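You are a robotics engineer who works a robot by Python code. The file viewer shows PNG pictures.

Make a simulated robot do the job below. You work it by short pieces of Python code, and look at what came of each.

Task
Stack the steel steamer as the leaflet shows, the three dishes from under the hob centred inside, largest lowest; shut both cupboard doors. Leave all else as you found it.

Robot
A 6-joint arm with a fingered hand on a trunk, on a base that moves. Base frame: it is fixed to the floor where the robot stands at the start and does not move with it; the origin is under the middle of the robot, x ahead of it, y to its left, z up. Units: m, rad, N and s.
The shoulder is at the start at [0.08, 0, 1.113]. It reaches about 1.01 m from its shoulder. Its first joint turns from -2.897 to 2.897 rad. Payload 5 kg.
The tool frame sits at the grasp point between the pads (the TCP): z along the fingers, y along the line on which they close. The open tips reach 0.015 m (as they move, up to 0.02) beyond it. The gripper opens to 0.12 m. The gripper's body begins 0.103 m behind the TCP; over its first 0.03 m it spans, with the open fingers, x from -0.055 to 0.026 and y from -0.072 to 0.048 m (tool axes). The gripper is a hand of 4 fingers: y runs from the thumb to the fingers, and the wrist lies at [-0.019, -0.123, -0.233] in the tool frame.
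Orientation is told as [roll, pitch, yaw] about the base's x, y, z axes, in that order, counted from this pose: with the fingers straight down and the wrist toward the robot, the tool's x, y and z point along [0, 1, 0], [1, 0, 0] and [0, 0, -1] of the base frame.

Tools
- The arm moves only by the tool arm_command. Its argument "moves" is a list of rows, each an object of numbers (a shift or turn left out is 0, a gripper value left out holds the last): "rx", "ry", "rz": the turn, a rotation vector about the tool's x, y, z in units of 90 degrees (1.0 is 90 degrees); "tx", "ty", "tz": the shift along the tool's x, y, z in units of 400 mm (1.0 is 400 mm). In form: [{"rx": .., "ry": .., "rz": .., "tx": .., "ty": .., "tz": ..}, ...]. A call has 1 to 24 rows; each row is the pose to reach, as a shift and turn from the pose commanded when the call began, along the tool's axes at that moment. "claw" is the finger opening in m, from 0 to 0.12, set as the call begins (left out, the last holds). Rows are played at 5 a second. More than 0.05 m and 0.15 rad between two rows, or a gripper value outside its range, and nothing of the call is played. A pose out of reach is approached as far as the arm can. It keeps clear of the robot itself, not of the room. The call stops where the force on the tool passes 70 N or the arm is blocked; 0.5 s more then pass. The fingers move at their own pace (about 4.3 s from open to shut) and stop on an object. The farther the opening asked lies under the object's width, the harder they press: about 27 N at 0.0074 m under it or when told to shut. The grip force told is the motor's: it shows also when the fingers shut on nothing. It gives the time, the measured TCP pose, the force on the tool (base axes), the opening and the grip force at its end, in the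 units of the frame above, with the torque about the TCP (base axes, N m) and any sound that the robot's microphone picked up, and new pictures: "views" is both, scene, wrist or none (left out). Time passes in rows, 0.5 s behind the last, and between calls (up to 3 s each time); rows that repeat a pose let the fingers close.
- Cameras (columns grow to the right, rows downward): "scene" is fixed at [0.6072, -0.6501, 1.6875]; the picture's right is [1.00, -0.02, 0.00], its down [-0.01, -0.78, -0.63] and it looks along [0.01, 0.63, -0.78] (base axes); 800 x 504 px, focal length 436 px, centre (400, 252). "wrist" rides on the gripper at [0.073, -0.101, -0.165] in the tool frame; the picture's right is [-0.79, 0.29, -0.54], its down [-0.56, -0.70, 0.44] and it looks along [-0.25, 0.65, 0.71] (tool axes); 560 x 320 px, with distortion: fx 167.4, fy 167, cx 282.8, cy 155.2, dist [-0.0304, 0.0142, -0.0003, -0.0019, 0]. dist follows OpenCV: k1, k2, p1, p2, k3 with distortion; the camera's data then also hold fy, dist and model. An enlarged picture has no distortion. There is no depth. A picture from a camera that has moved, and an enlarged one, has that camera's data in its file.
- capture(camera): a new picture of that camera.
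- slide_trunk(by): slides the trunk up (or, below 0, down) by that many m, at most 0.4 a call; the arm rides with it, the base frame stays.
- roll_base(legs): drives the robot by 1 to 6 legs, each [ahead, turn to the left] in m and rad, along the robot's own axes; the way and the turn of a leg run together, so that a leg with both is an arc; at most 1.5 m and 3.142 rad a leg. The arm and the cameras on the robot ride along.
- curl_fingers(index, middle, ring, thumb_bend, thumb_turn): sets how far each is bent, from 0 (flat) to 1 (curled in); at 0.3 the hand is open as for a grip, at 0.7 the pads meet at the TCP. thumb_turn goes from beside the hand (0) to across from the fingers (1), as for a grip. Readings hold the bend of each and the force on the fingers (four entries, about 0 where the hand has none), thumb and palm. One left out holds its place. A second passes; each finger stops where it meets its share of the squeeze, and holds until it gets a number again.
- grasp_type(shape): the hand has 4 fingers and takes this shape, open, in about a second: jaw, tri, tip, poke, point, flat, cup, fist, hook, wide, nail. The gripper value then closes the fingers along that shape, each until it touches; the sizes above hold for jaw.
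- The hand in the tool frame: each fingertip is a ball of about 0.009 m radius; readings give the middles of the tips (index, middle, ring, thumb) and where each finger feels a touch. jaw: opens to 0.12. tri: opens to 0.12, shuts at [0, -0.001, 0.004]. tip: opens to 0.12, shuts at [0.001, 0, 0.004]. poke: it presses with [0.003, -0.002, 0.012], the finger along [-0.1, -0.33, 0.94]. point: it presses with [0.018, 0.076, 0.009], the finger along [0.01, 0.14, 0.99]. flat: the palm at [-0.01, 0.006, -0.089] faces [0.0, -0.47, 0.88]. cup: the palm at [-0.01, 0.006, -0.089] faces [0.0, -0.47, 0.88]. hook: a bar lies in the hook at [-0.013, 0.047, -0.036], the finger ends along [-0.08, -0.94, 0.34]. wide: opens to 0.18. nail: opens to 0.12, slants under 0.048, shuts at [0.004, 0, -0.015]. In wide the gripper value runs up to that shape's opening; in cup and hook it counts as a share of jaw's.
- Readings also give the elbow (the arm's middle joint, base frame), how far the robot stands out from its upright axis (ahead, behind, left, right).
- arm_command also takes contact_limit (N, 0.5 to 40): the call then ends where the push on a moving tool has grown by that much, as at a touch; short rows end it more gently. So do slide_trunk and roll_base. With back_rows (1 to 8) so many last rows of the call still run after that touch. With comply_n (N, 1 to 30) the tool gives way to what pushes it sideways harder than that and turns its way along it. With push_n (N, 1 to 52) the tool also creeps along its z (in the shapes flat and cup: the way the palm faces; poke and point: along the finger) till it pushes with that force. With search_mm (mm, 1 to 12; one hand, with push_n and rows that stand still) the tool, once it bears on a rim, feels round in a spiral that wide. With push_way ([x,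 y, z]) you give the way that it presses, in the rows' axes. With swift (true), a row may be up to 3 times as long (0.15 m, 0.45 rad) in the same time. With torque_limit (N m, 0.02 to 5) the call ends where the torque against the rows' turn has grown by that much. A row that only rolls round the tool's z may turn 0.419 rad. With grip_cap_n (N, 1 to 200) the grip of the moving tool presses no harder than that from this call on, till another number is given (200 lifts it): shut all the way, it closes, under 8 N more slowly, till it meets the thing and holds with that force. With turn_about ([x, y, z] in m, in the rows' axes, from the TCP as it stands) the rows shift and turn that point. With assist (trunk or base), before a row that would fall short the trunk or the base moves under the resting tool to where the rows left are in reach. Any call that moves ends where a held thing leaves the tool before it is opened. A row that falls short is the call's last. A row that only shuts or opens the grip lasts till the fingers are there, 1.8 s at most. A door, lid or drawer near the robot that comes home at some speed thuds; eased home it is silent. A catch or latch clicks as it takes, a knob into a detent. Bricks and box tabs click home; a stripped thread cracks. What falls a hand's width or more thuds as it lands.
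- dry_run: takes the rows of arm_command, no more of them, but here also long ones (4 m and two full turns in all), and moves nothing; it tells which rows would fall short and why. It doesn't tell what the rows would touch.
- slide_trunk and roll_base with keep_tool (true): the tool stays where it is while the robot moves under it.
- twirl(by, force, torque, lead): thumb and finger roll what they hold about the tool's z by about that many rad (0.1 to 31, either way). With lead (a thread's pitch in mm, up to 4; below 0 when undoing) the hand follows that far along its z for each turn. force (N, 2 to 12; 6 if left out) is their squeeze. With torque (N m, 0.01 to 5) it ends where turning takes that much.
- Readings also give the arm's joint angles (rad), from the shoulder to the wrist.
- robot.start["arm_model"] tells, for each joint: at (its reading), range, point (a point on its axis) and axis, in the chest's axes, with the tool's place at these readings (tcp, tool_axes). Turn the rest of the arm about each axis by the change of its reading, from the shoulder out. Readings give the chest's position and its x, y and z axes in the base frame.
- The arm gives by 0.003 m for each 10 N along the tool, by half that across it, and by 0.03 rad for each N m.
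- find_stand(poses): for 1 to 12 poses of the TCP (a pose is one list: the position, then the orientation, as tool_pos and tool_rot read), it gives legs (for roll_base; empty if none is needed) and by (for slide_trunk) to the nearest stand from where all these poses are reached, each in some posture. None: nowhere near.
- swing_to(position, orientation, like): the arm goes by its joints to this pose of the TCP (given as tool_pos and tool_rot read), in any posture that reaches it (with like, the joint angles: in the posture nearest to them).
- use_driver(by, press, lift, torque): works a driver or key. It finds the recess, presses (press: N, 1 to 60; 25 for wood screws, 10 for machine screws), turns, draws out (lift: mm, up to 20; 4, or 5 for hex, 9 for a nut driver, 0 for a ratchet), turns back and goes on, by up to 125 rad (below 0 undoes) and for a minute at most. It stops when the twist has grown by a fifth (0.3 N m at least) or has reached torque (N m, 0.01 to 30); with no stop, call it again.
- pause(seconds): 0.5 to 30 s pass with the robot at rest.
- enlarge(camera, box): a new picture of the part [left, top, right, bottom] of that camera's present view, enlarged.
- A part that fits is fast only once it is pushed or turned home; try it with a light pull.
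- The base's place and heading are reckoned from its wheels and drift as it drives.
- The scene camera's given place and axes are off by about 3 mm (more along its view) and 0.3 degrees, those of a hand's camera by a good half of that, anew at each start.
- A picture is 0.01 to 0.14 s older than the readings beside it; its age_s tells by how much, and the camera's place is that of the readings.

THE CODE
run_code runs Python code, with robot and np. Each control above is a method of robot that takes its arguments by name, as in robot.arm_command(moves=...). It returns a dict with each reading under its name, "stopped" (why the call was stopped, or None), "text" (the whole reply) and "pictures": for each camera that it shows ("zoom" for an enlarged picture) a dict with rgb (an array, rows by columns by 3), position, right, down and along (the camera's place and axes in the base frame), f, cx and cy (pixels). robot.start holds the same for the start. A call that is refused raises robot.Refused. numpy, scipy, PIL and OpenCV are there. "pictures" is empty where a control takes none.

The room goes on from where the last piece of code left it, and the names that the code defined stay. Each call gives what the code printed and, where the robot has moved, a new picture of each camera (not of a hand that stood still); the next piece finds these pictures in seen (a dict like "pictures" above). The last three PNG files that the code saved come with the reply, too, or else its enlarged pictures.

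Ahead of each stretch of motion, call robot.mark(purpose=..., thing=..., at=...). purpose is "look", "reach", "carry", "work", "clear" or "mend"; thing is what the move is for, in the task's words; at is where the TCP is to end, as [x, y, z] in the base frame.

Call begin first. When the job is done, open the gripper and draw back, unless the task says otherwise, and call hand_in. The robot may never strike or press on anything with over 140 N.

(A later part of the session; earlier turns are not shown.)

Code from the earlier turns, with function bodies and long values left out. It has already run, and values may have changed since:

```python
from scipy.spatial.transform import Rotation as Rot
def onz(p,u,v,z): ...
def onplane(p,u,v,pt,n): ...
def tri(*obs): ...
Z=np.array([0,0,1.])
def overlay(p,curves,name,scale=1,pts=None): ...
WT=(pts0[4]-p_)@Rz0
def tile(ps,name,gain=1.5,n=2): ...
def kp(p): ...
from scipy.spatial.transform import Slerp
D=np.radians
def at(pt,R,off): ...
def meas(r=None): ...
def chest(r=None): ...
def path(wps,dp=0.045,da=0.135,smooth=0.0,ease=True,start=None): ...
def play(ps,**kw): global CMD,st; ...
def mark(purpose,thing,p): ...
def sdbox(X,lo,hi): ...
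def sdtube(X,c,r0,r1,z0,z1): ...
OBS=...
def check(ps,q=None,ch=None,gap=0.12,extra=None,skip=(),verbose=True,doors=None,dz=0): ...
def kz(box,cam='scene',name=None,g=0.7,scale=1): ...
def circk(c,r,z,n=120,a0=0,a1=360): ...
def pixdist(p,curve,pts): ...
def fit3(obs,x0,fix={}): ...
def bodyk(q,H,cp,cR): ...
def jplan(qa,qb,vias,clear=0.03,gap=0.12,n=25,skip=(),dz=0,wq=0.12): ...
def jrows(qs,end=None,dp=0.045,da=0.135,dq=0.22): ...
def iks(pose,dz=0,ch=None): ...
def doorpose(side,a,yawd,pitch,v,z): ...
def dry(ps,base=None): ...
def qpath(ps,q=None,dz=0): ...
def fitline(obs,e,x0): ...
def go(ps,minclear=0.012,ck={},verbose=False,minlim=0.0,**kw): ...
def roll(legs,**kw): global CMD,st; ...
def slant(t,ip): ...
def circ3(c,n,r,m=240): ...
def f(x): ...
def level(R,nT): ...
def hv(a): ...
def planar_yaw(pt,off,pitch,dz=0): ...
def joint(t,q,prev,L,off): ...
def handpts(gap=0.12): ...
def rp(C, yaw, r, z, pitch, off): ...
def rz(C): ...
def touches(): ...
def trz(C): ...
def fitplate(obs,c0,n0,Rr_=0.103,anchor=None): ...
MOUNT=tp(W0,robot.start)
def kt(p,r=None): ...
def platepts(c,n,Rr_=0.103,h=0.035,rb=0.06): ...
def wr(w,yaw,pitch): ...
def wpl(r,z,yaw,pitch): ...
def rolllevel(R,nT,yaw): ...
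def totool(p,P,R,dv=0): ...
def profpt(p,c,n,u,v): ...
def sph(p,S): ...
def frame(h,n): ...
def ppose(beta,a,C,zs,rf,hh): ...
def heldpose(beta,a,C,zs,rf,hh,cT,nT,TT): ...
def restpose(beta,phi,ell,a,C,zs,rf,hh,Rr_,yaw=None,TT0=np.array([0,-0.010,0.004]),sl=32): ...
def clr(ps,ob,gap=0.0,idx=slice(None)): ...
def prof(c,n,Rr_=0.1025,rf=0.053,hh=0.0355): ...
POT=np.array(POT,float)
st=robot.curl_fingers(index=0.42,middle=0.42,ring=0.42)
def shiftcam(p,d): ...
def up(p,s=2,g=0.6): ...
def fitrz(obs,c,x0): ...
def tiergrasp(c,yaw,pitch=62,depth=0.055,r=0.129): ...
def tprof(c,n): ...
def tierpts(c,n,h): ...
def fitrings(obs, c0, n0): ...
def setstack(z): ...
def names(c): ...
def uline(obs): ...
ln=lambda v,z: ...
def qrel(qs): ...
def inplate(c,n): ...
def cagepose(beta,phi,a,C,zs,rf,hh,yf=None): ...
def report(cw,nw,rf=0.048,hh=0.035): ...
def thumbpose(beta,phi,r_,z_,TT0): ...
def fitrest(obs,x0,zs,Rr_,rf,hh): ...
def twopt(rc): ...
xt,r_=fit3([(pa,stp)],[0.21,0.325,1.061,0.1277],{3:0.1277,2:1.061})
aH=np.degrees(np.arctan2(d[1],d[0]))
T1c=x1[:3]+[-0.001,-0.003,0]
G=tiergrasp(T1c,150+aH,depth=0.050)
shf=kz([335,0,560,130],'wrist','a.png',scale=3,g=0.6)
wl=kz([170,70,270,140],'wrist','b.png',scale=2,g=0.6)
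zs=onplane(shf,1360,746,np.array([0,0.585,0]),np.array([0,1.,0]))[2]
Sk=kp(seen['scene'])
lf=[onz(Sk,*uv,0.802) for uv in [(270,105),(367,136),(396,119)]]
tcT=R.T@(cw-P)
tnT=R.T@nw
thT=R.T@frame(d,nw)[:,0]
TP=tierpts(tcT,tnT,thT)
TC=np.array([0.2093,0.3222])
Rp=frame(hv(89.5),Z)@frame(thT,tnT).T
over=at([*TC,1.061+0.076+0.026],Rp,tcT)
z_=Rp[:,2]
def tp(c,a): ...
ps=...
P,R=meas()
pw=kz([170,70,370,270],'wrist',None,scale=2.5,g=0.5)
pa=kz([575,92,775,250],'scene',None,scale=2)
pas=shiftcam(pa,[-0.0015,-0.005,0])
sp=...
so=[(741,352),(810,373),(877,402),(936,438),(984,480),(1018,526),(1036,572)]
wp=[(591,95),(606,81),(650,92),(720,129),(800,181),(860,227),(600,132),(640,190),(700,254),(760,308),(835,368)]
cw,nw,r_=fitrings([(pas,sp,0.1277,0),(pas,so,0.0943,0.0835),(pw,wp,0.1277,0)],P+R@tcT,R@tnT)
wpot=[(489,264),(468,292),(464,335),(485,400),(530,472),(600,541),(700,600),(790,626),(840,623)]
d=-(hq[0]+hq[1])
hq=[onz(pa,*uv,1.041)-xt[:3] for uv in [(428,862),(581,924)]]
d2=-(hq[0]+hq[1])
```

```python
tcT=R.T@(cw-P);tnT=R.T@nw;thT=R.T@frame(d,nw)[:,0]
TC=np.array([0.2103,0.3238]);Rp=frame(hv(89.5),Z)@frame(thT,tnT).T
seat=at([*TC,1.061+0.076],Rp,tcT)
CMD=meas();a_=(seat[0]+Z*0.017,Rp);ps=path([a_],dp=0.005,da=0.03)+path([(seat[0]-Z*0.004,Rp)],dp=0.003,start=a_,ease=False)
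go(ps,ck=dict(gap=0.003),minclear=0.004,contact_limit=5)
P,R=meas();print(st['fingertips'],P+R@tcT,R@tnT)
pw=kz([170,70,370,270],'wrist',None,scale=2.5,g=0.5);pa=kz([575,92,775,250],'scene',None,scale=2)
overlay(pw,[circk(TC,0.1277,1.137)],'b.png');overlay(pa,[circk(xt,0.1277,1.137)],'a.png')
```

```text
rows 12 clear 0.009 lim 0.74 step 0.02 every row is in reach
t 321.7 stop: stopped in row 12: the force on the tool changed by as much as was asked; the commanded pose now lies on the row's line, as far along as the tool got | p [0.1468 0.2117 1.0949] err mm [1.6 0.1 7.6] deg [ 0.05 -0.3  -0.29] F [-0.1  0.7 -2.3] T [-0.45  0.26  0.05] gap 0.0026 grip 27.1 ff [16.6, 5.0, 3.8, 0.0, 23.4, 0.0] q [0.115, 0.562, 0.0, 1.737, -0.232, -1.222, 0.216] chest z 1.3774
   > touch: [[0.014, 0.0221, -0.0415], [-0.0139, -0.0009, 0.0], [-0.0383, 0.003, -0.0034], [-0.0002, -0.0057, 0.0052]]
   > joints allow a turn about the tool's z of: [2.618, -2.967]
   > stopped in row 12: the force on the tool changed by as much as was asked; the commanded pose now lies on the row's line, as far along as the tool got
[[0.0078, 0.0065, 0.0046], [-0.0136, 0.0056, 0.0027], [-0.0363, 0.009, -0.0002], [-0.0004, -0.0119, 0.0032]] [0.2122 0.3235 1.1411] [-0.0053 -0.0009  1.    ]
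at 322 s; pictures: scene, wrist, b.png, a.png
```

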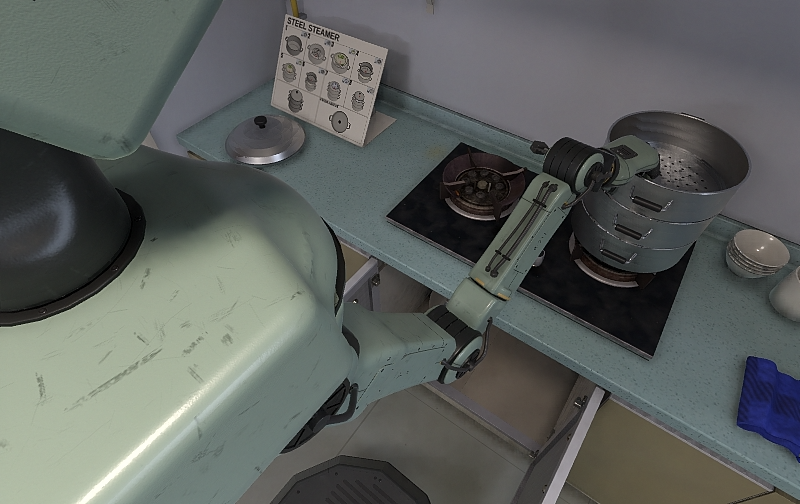

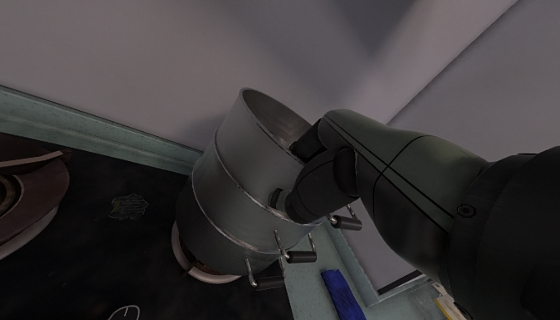

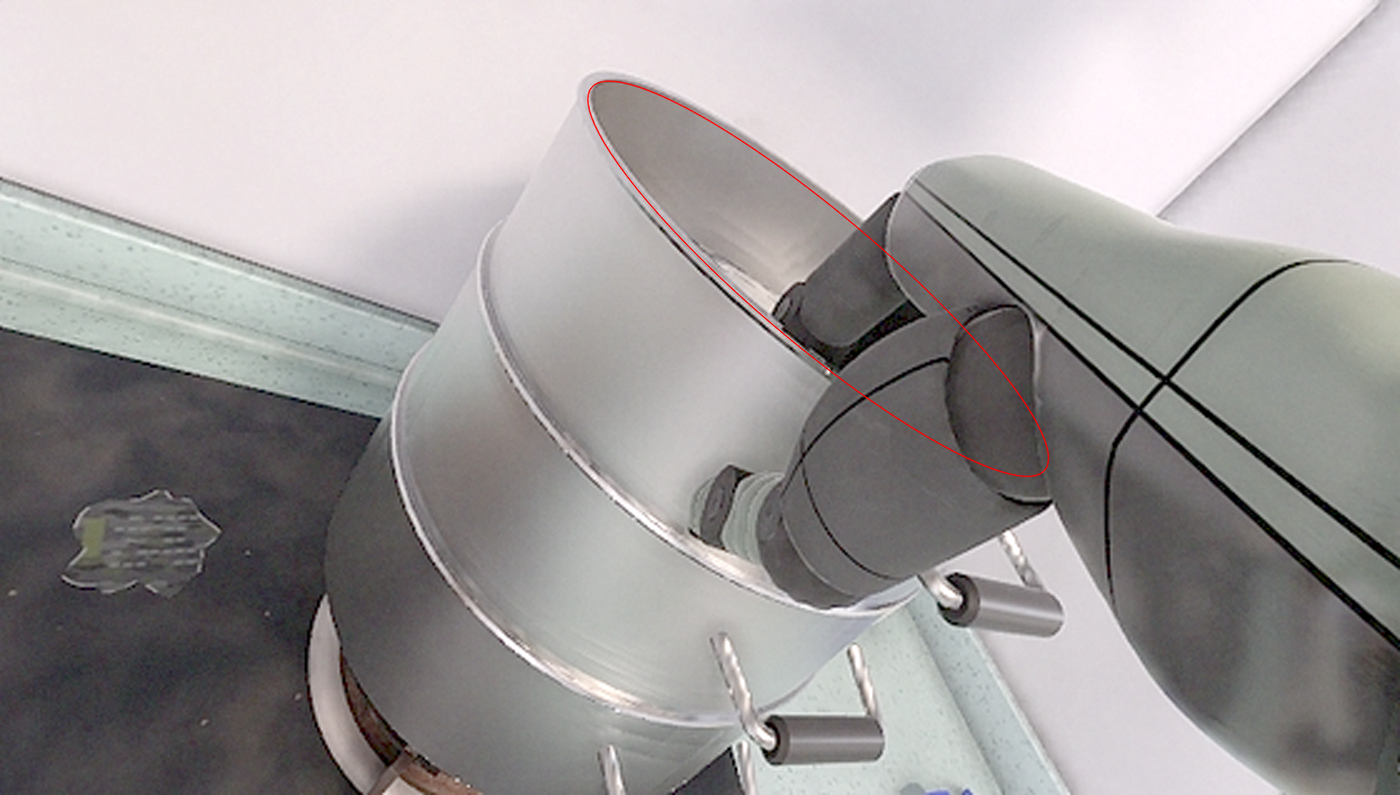

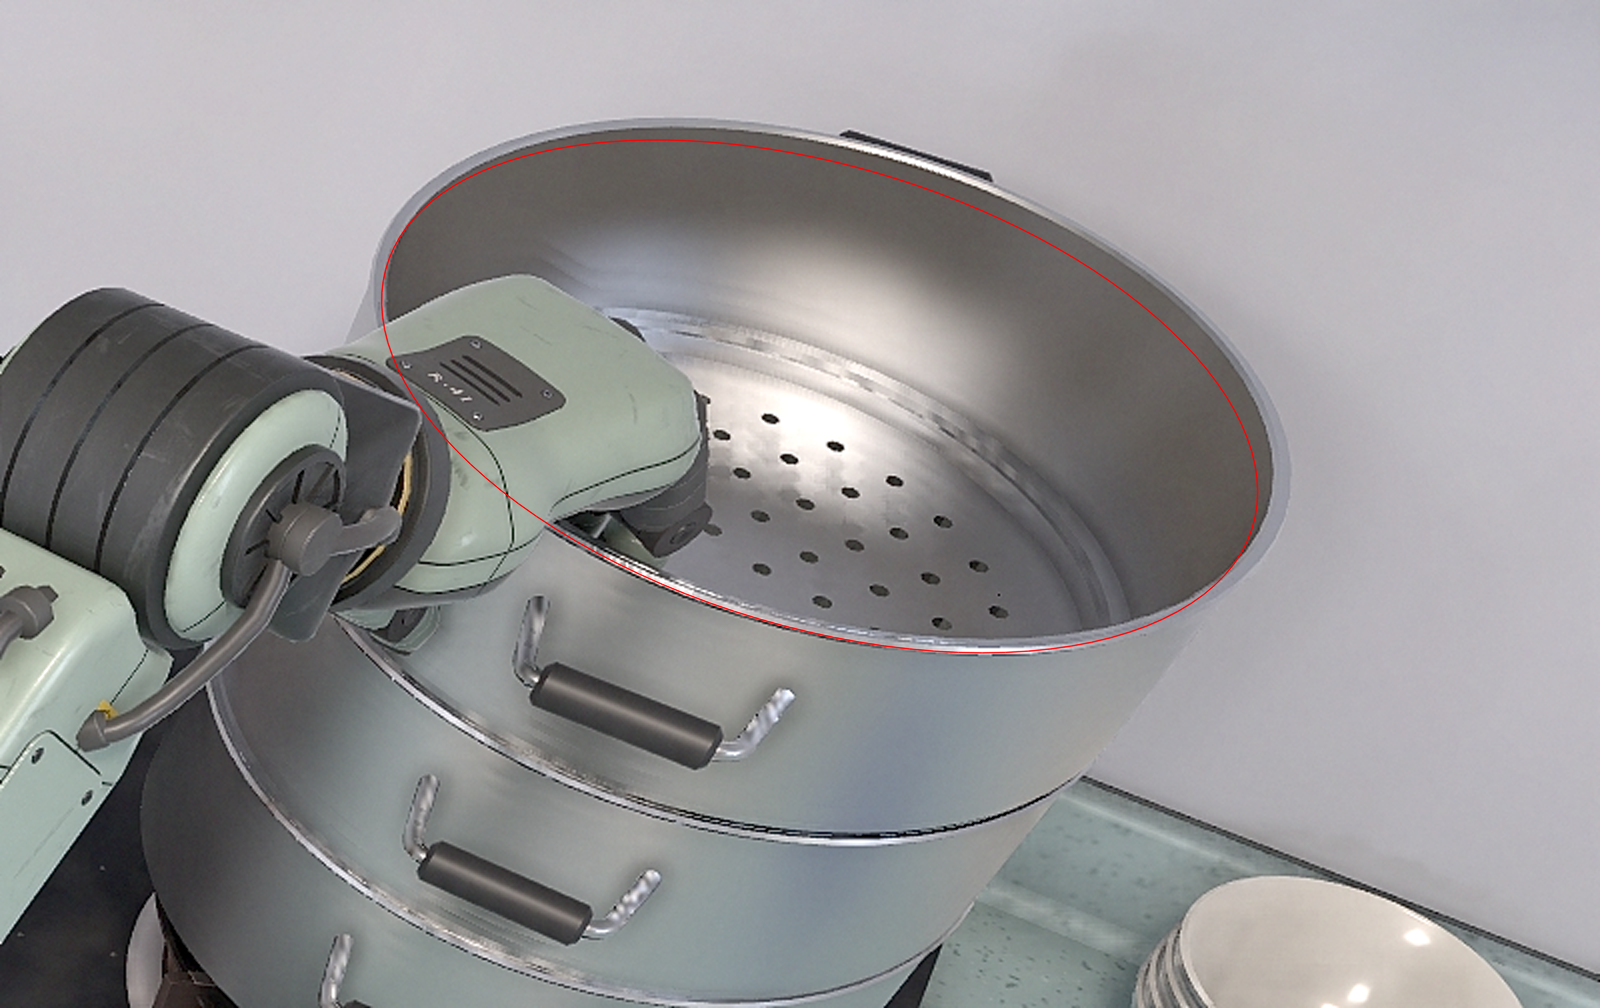

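```python
P,R=CMD=meas();Rr=Rot.from_rotvec([0,0.008,0]).as_matrix()@R
mark('clear','second steamer tier',P+Z*0.085)
play([(P+[-0.001,0,-0.0015],Rr)],claw=0.03)
POT[:2]=TC;setstack(1.138)
P,R=meas()
go(path([(P+Z*0.02+hv(64)*0.002,R),(P+Z*0.085,R)],dp=0.03,smooth=0.5),ck=dict(gap=0.03),minclear=0.003)
pa=kz([560,92,775,275],'scene',None,scale=2);overlay(pa,[circk(xt,0.1277,1.138)],'a.png')
```

```text
t 322.7 stop: None | p [0.1442 0.2109 1.0929] err mm [-1.6 -0.8 -0.5] deg [-0.03  0.18  0.1 ] F [-0.5 -0.3 -1.3] T [0.01 0.02 0.  ] gap 0.0185 grip 0.1 ff [0.1, 0.0, 0.0, 0.0, 0.1, 0.0] q [0.117, 0.559, 0.0, 1.738, -0.227, -1.223, 0.223] chest z 1.3776
   > joints allow a turn about the tool's z of: [2.618, -2.967]
rows 4 clear 0.007 lim 0.60 step 0.06 every row is in reach
t 324.1 stop: None | p [0.1419 0.2104 1.1757] err mm [-2.3 -0.5 -2.2] deg [ 0.19 -0.14 -0.14] F [ 0.   0.  -0.7] T [ 0.03 -0.01 -0.01] gap 0.0289 grip 0.0 ff [0.0, 0.0, 0.1, 0.0, 0.0, 0.0] q [0.112, 0.688, 0.0, 1.796, -0.222, -1.403, 0.183] chest z 1.3776
   > joints allow a turn about the tool's z of: [1.571, -2.269]
at 324 s; pictures: scene, wrist, a.png
```

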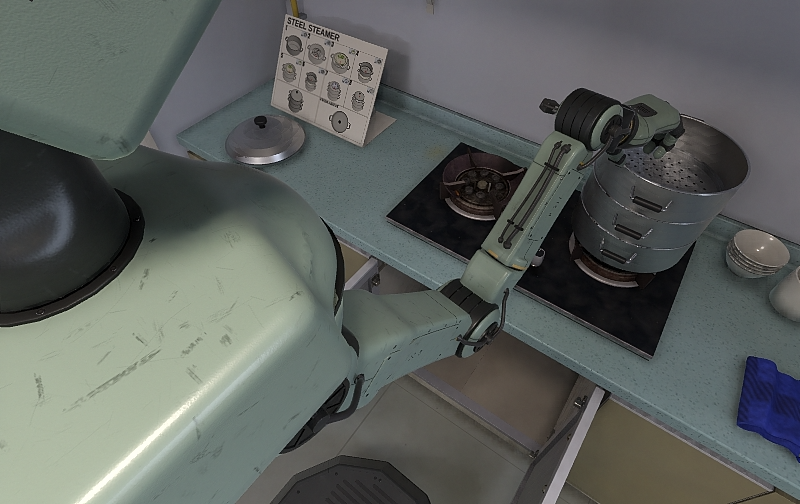

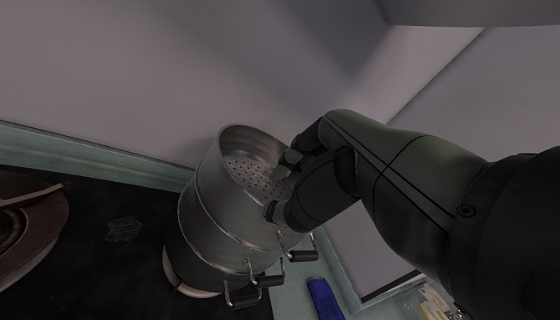

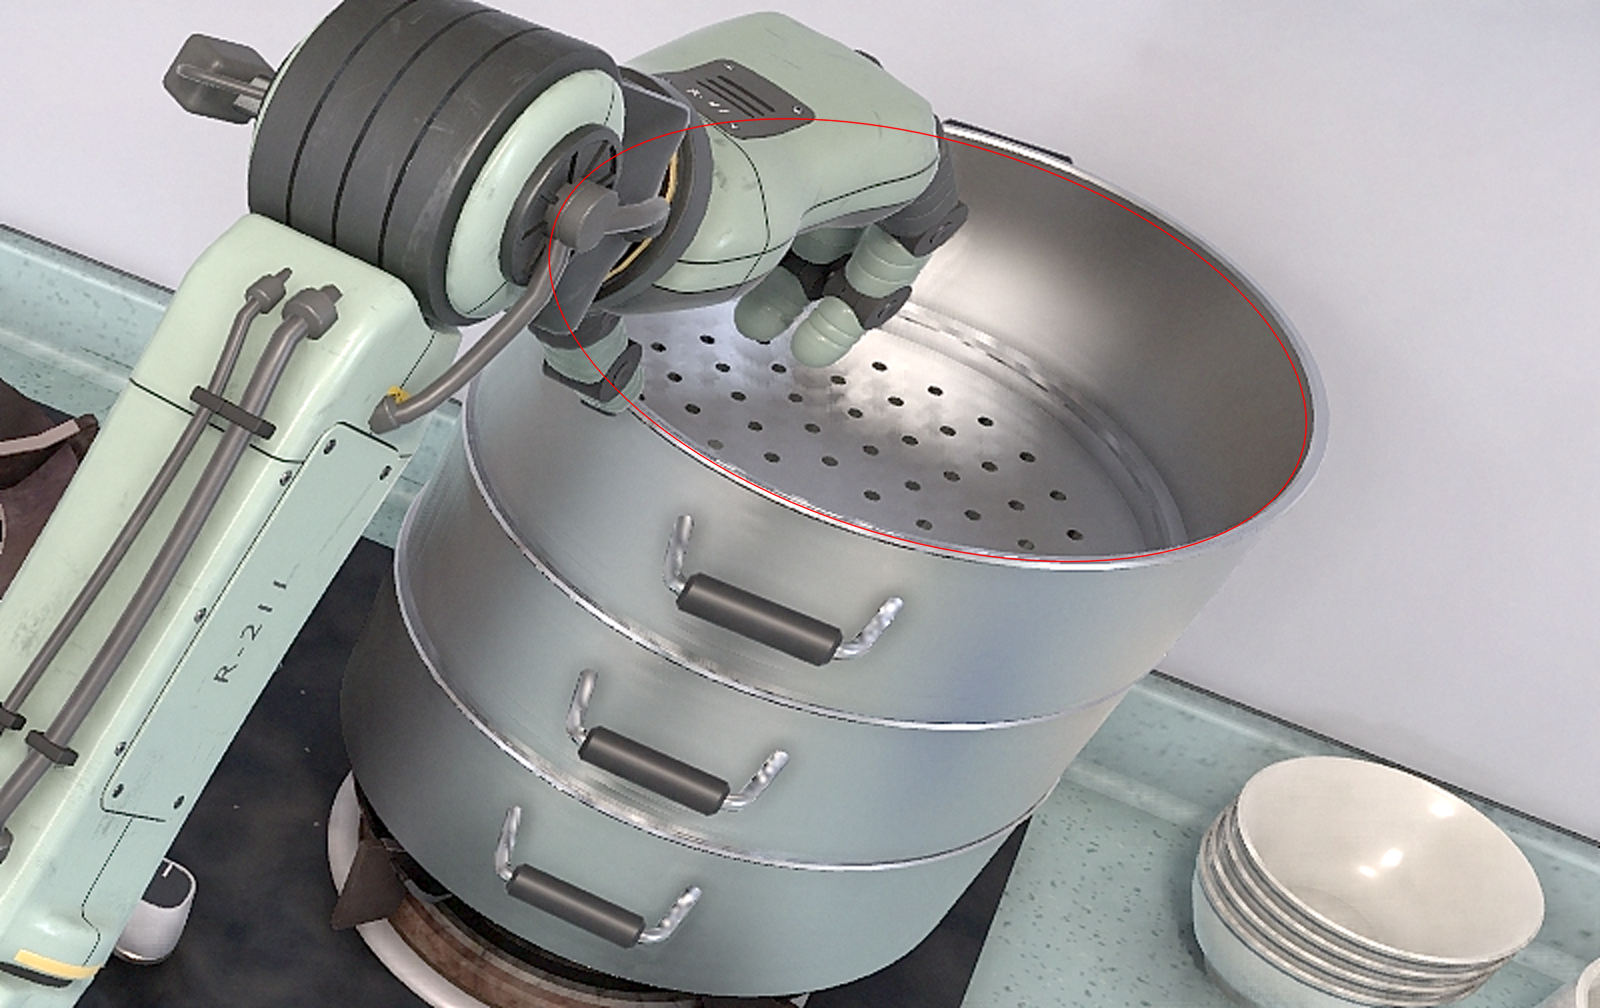

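```python
def camori(az,el,rl=0):
    al=hv(az)*np.cos(D(el))+Z*np.sin(D(el));rt=hv(az-90);dn=np.cross(al,rt);Q=Rot.from_rotvec(al*D(rl)).as_matrix()
    M=np.stack([MOUNT['right'],MOUNT['down'],MOUNT['along']],1);U_,_,V_=np.linalg.svd(M)
    return Q@np.stack([rt,dn,al],1)@(U_@V_).T
cp,cR=chest();sh=cp+cR@[0.08,0,0];CMD=meas()
for rl in (0,15,-15):
  Rl=camori(-25,-42,rl);z_=Rl[:,2];print(rl,'yaw %.1f pitch %.1f'%(np.degrees(np.arctan2(z_[1],z_[0])),np.degrees(-np.arcsin(z_[2]))),Rl[2,0])
  for a_,r_,z_ in ((20,0.45,1.3),(0,0.45,1.3),(20,0.55,1.33)):
    check([at(np.array([sh[0],sh[1],z_])+hv(a_)*r_,Rl,WT)],gap=0.03)
```

```text
0 yaw 41.5 pitch 53.6 0.5868380446059538
0 [ 0.632 -0.339  1.134] [ 1.19  0.5   2.05 -0.36 -1.66  1.06] lim 0.35 step 1.08 doorR 0.287 self 0.401
0 [ 0.66  -0.493  1.134] [ 1.54  0.5   2.05 -0.09 -1.62  0.87] lim 0.39 step 1.43 doorR 0.315 self 0.333
0 [ 0.726 -0.304  1.164] [ 1.19  0.72  1.71 -0.36 -1.55  1.11] lim 0.46 step 1.08 doorR 0.327 hood 0.386
15 yaw 37.0 pitch 43.6 0.7242593706792875
0 [ 0.648 -0.349  1.155] [ 1.19  0.5   2.05 -0.42 -1.61  1.31] lim 0.39 step 1.13 doorR 0.287 self 0.401
0 [ 0.676 -0.502  1.155] [ 1.54  0.5   2.05 -0.13 -1.56  1.13] lim 0.45 step 1.43 doorR 0.315 self 0.333
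0 [ 0.742 -0.314  1.185] [ 1.19  0.72  1.71 -0.42 -1.5   1.36] lim 0.51 step 1.18 doorR 0.327 hood 0.386
-15 yaw 44.7 pitch 64.0 0.42105038704604353
0 [ 0.614 -0.335  1.114] [ 1.19  0.5   2.05 -0.32 -1.72  0.82] lim 0.29 step 1.08 doorR 0.287 self 0.401
0 [ 0.641 -0.489  1.114] [ 1.54  0.5   2.05 -0.06 -1.68  0.62] lim 0.32 step 1.43 doorR 0.315 self 0.333
0 [ 0.708 -0.301  1.144] [ 1.19  0.72  1.71 -0.32 -1.6   0.86] lim 0.41 step 1.08 doorR 0.327 hood 0.386
at 324 s; pictures: none, as the robot has not moved
```

```python
OBS['side']=lambda X:sdbox(X,[1.0,-2.2,0],[1.7,0.6,1.15])
Lk=at(np.array([sh[0],sh[1],1.32])+hv(10)*0.45,camori(-28,-42,-6),WT)
P,R=CMD;mid=at(np.array([sh[0],sh[1],1.335])+hv(48)*0.48,Slerp([0,1],Rot.from_matrix([R,Lk[1]]))(0.5).as_matrix(),WT)
mark('look','third dish',Lk[0])
go(path([(P+[0.02,-0.05,0.015],R),mid,Lk],smooth=1.5),ck=dict(gap=0.03),minclear=0.008)
v1=kz([0,0,560,320],'wrist','a.png',scale=3,g=0.7)
```

```text
rows 21 clear 0.031 lim 0.30 step 0.09 every row is in reach
t 329.5 stop: None | p [ 0.6503 -0.418   1.1481] err mm [3.8 4.7 2. ] deg [-0.04 -0.03  0.66] F [-0.1  0.3 -0.2] T [ 0.03 -0.02  0.  ] gap 0.0289 grip 0.1 ff [0.0, 0.0, 0.0, 0.0, 0.0, 0.0] q [1.358, 0.552, 0.0, 2.049, -0.251, -1.709, 0.883] chest z 1.3776
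   > joints allow a turn about the tool's z of: [0.524, -2.618]
at 330 s; pictures: scene, wrist, a.png
```

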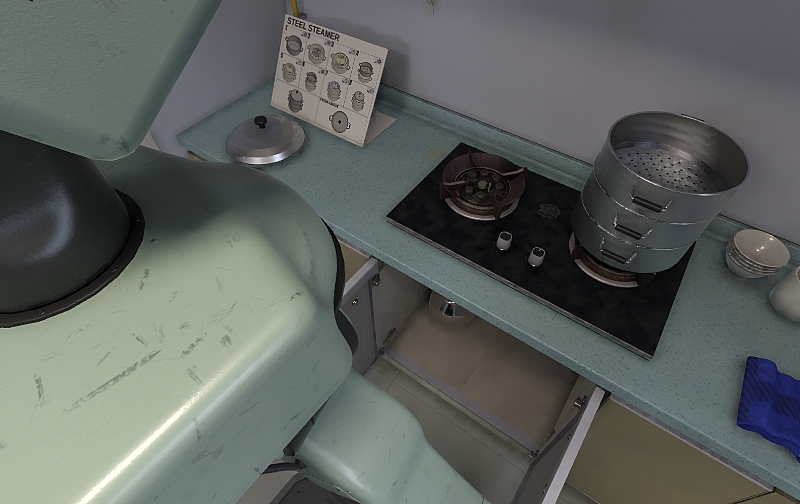

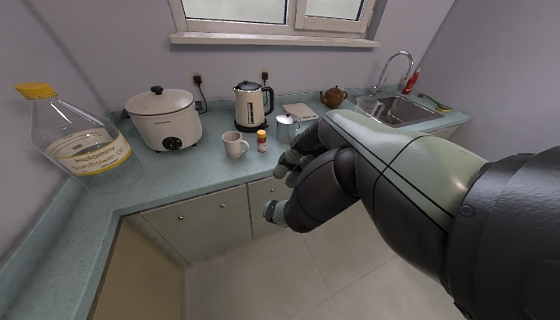

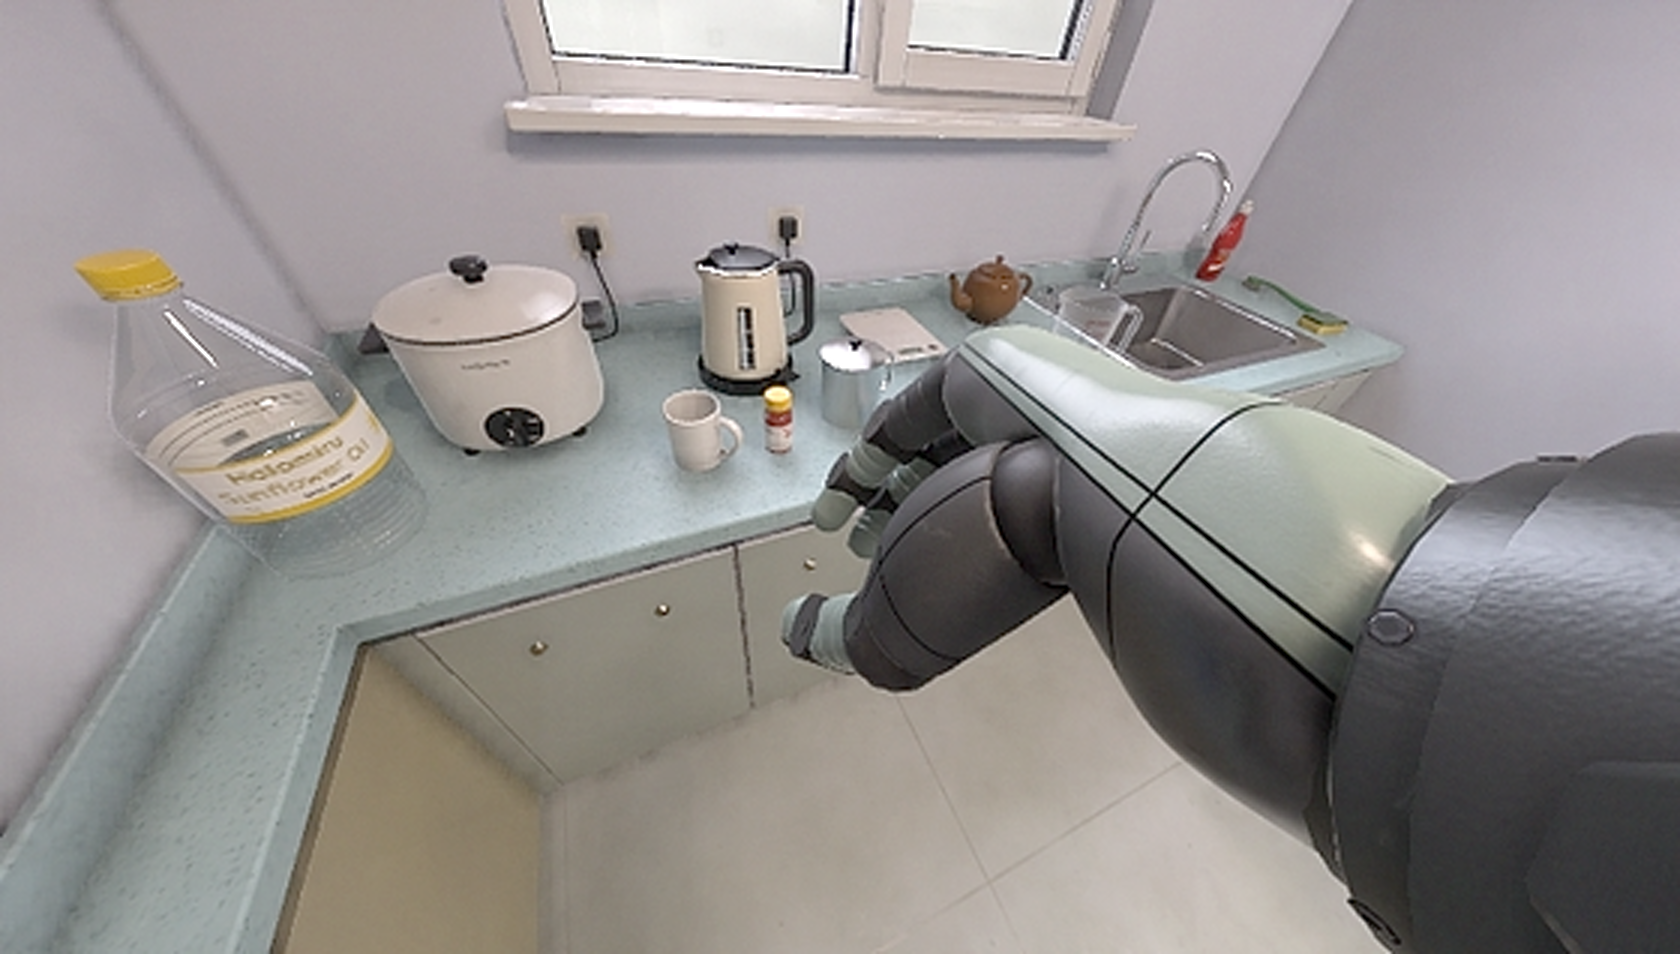

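```python
v2=kz([270,40,480,150],'wrist','a.png',scale=3,g=0.7);v3=kz([60,60,280,200],'wrist','b.png',scale=2,g=0.7)
print([onz(v1,*uv,0.8) for uv in [(1405,349),(1325,345),(1188,287),(340,628),(1180,385),(1010,328),(830,500)]])
```

```text
[array([ 0.9943, -2.1957,  0.8   ]), array([ 1.0739, -1.9821,  0.8   ]), array([ 1.4516, -1.949 ,  0.8   ]), array([ 0.9822, -0.0188,  0.8   ]), array([ 1.0517, -1.4103,  0.8   ]), array([ 1.3699, -1.2077,  0.8   ]), array([ 0.9846, -0.5794,  0.8   ])]
at 330 s; pictures: a.png, b.png
```

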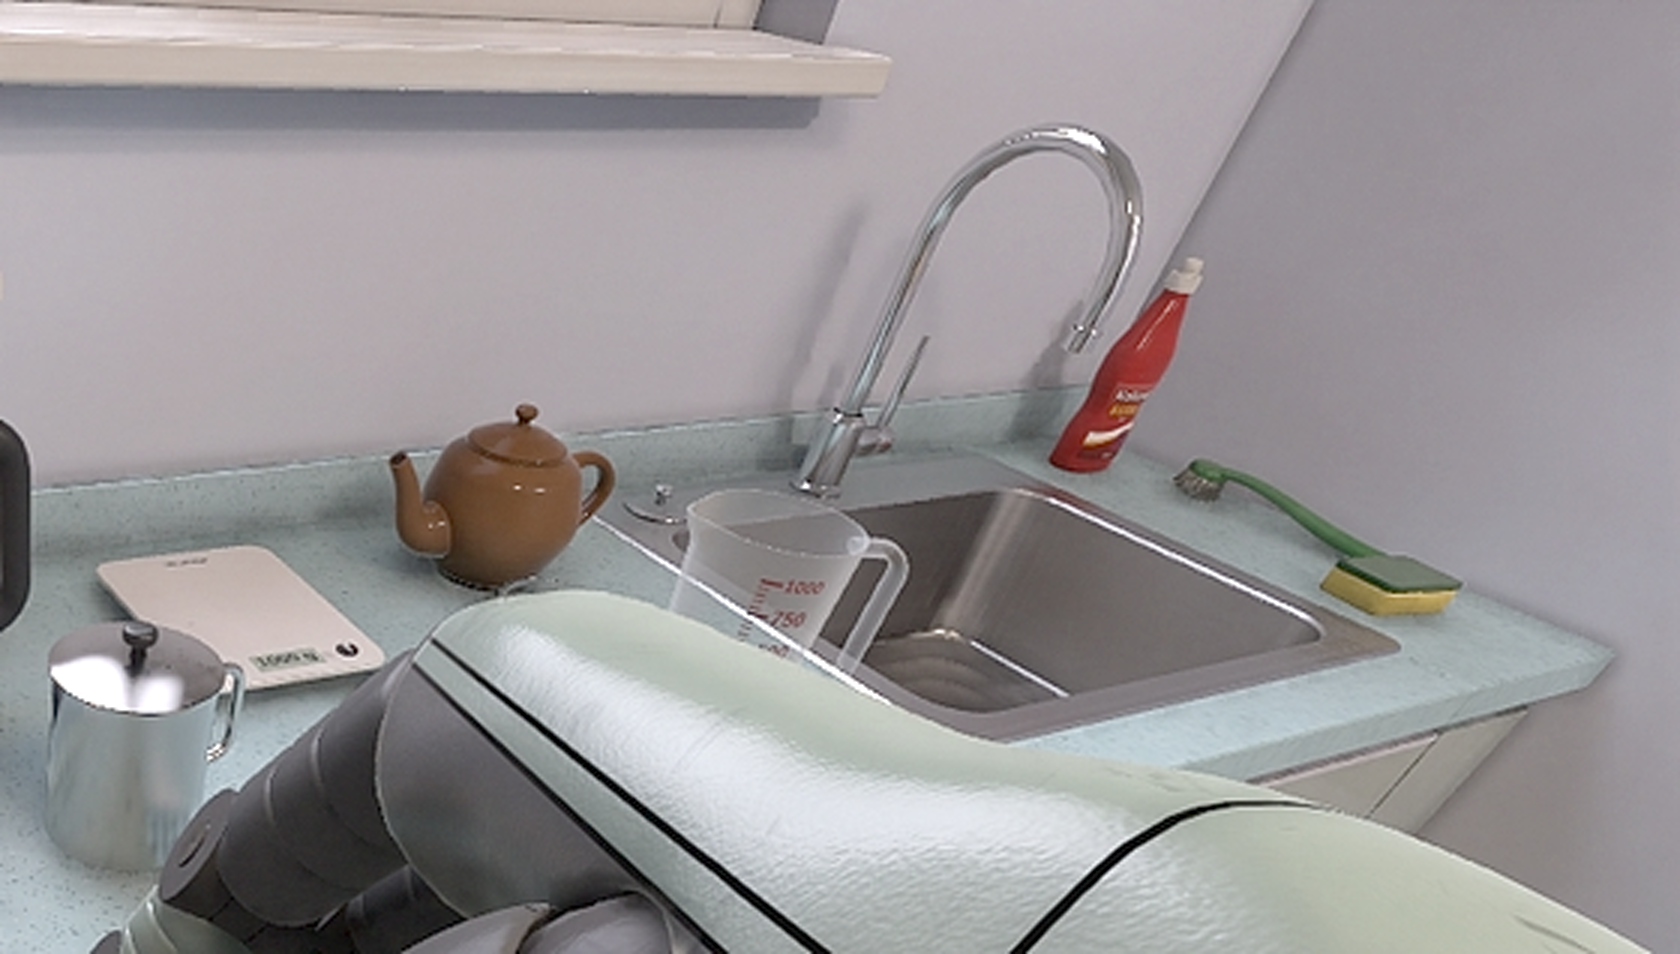

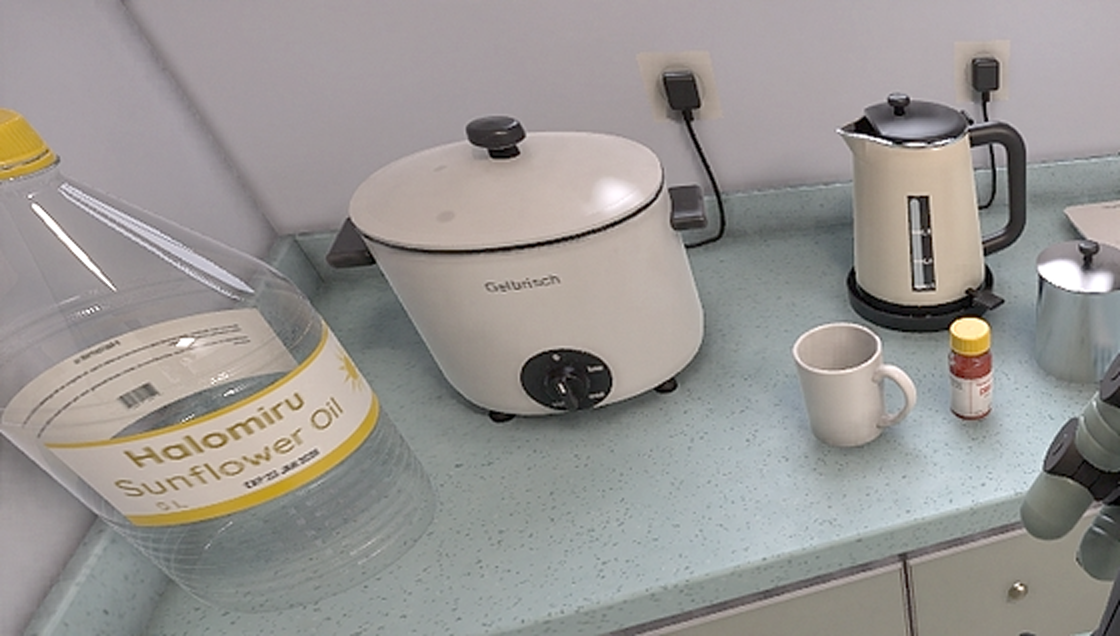

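```python
lz=kz([262,5,402,145],'scene','c.png',scale=2,g=0.8)
lid1=kz([218,105,312,170],'scene','b.png',scale=2,g=0.7)
lb=kz([318,72,352,106],'scene',None,scale=1,g=0.8);lb2=kz([342,82,376,116],'scene',None,scale=1,g=0.8)
tile([lb,lb2],'a.png',gain=1.05)
```

```text
tile 800 504
at 330 s; pictures: c.png, b.png, a.png
```

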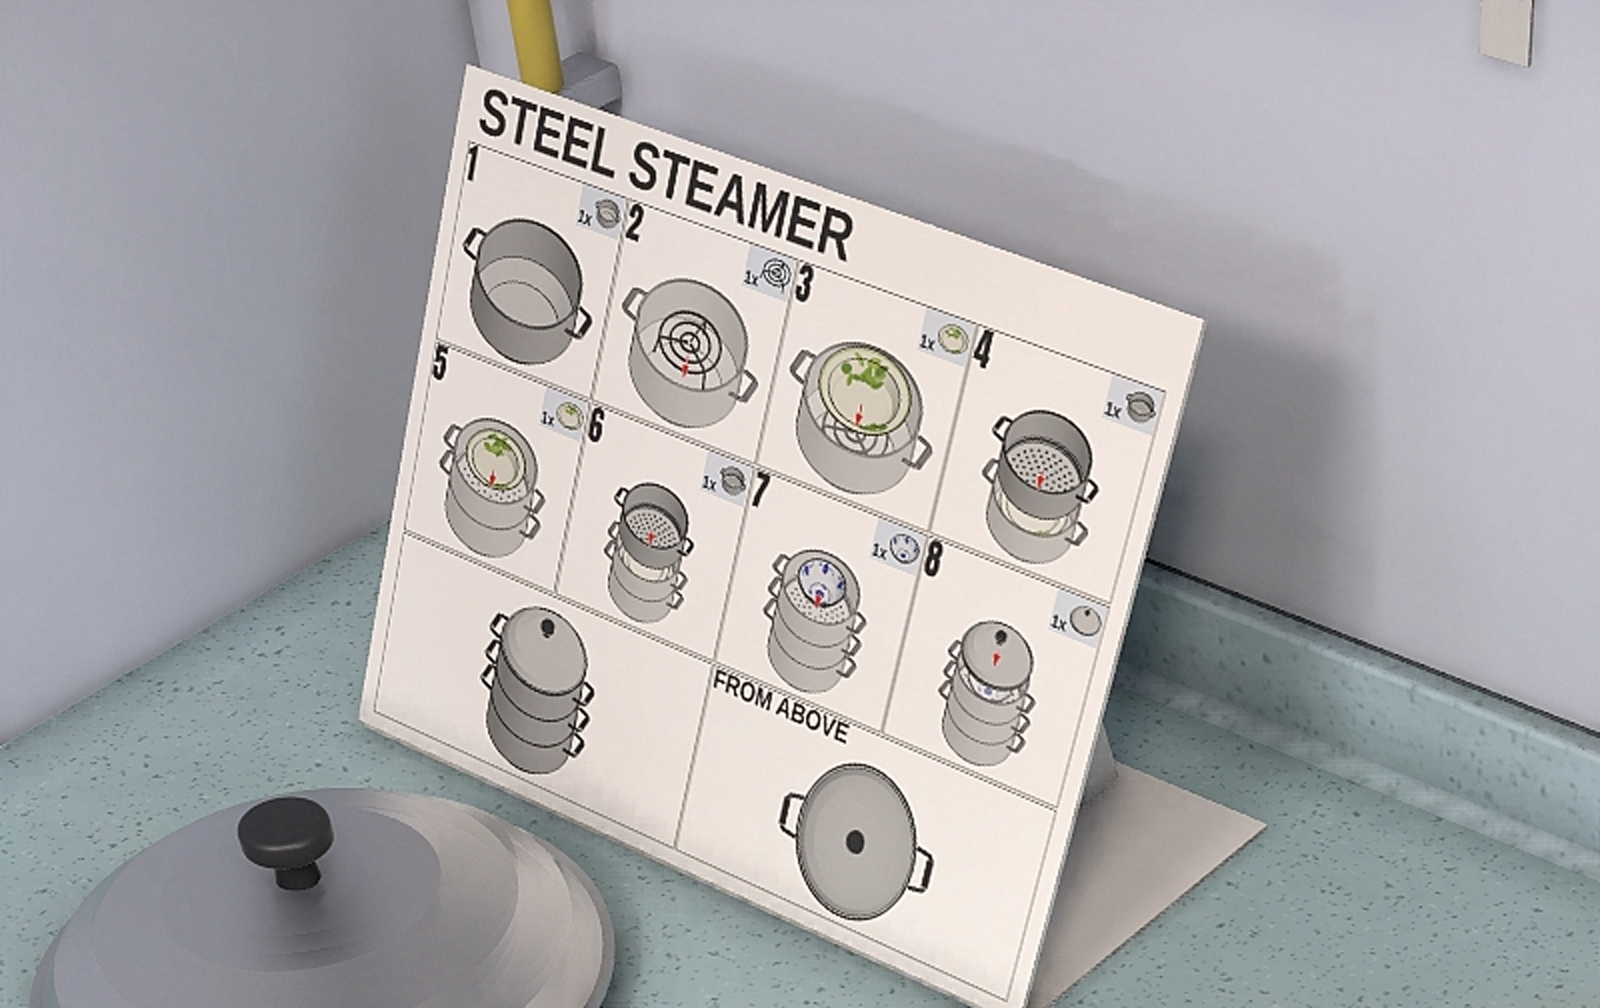

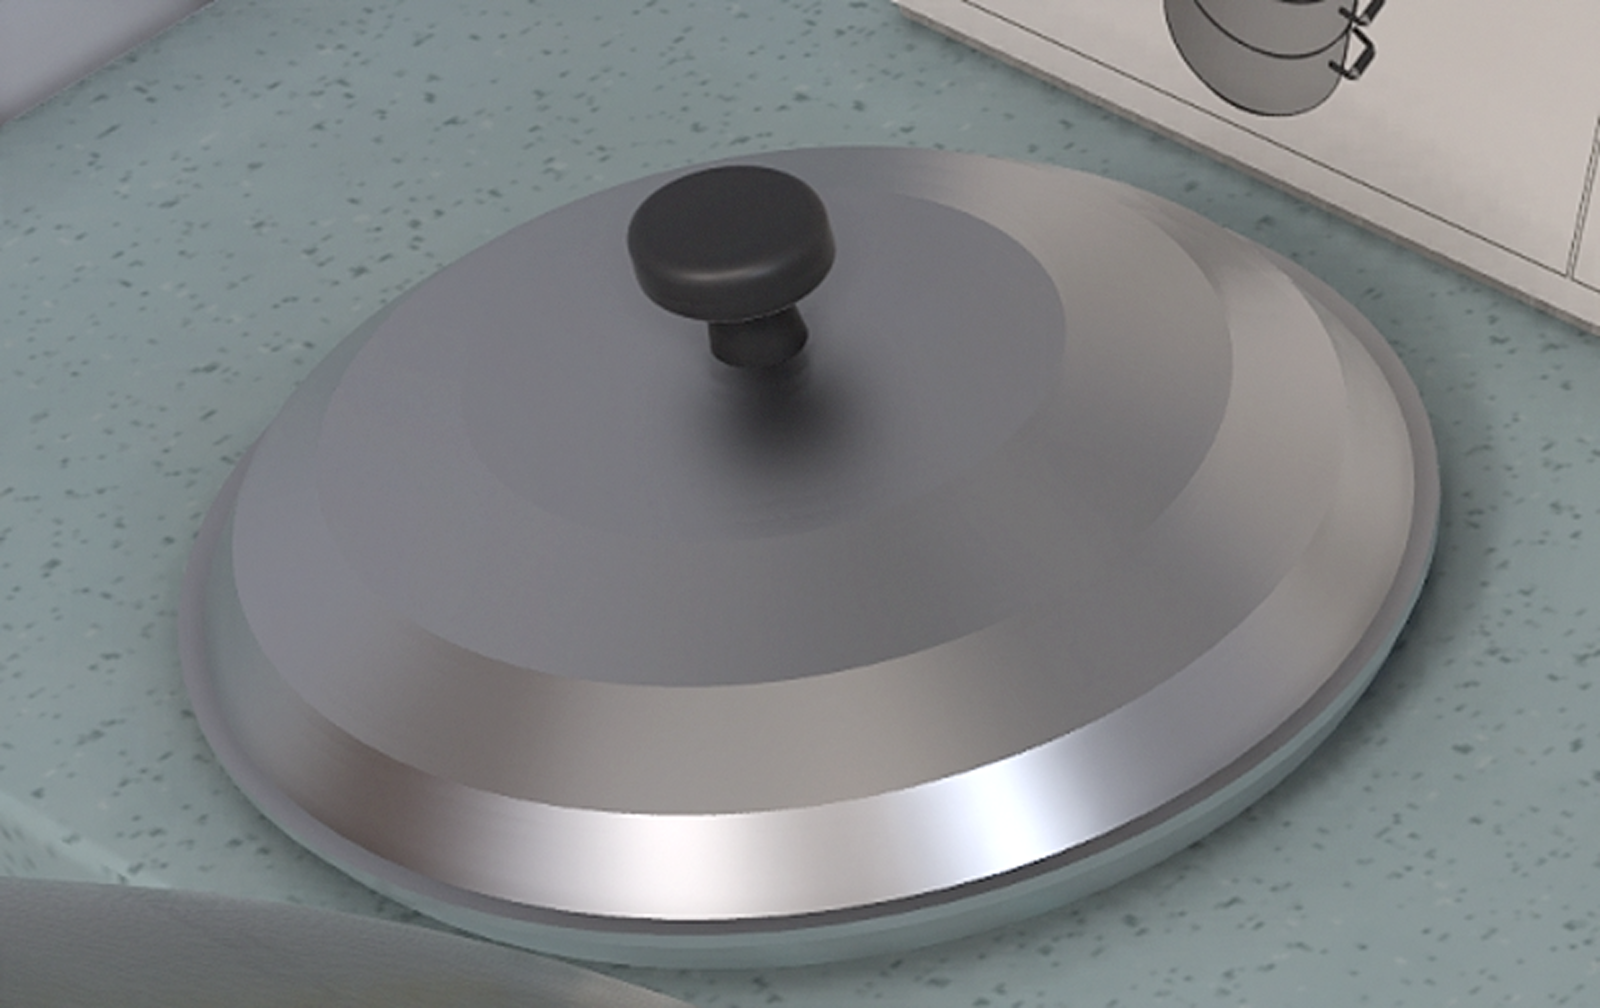

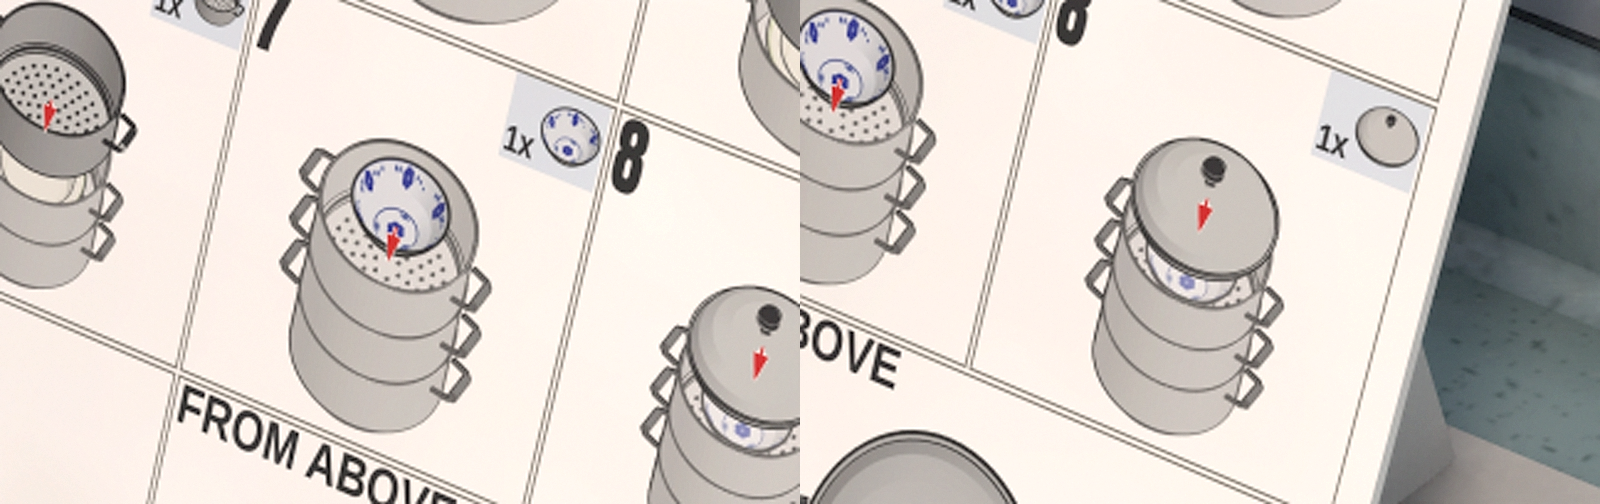

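```python
fl=[(180,620),(200,705),(260,790),(380,876),(520,921),(700,937),(900,915),(1100,850),(1270,750),(1390,630),(1440,500),(1420,390),(1350,298)]
flw=[(205,230),(213,270),(250,328),(320,400),(400,462),(443,490)]
lids=shiftcam(lid1,[-0.001,-0.003,0])
xl,r_=fit3([(lids,fl),(wl,flw)],[-0.888,0.148,0.81,0.133]);print(xl,r_);print(fit3([(lids,fl)],xl,{3:0.1325}))
for nm,pts in dict(bottom=[(420,920),(560,958),(720,970),(900,952),(1100,890),(1280,785),(1400,655)],ring1=[(233,540),(280,670),(420,770),(650,815),(850,802),(1050,745),(1250,620),(1345,450)],ring2=[(420,630),(550,675),(700,688),(900,660),(1140,540),(1232,380)],ring3=[(1067,340),(1030,430),(900,510),(730,540),(1030,250)]).items(): print(nm,fitrz([(lids,pts)],xl,[0.11,0.82]))
print('knob base',tri((lids,758,338),(wl,655,297)),'knob top',tri((lids,728,220),(wl,688,228)))
for uv in [(627,240),(835,250),(710,345),(807,335),(708,322),(720,166),(720,321)]: print(uv,np.round(profpt(lids,np.array([*xl[:2],0]),Z,*uv),4))
for uv in [(629,222),(640,199),(740,262),(735,285),(648,258),(628,284),(690,287),(680,310)]: print(uv,np.round(profpt(wl,np.array([*xl[:2],0]),Z,*uv),4))
```

```text
[-0.8803  0.1379  0.8078  0.1314] 0.0019445011818859086
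(array([-0.8913,  0.1459,  0.7991,  0.1325]), np.float64(0.000600809584499268))
bottom (array([0.1288, 0.7974]), np.float64(0.0004520843127087712))
ring1 (array([0.1151, 0.825 ]), np.float64(0.0003992028531890286))
ring2 (array([0.0937, 0.8398]), np.float64(0.0006248459257011455))
ring3 (array([0.062 , 0.8511]), np.float64(0.0009550392540943291))
knob base (array([-0.8734,  0.1317,  0.8622]), [0.0011346408363674424, 0.001134640836367279]) knob top (array([-0.8701,  0.129 ,  0.8917]), [0.00245672808429209, 0.002456728084292286])
(627, 240) [0.02   0.8853]
(835, 250) [0.0193 0.8737]
(710, 345) [0.0101 0.8578]
(807, 335) [0.0093 0.8555]
(708, 322) [0.0092 0.8631]
(720, 166) [0.0018 0.8973]
(720, 321) [0.0068 0.8628]
(629, 222) [0.0246 0.8774]
(640, 199) [0.0253 0.8866]
(740, 262) [0.014  0.8883]
(735, 285) [0.0167 0.8802]
(648, 258) [0.0132 0.8701]
(628, 284) [0.0144 0.8578]
(690, 287) [0.004  0.8698]
(680, 310) [0.0052 0.8604]
at 330 s; pictures: none, as the robot has not moved
```

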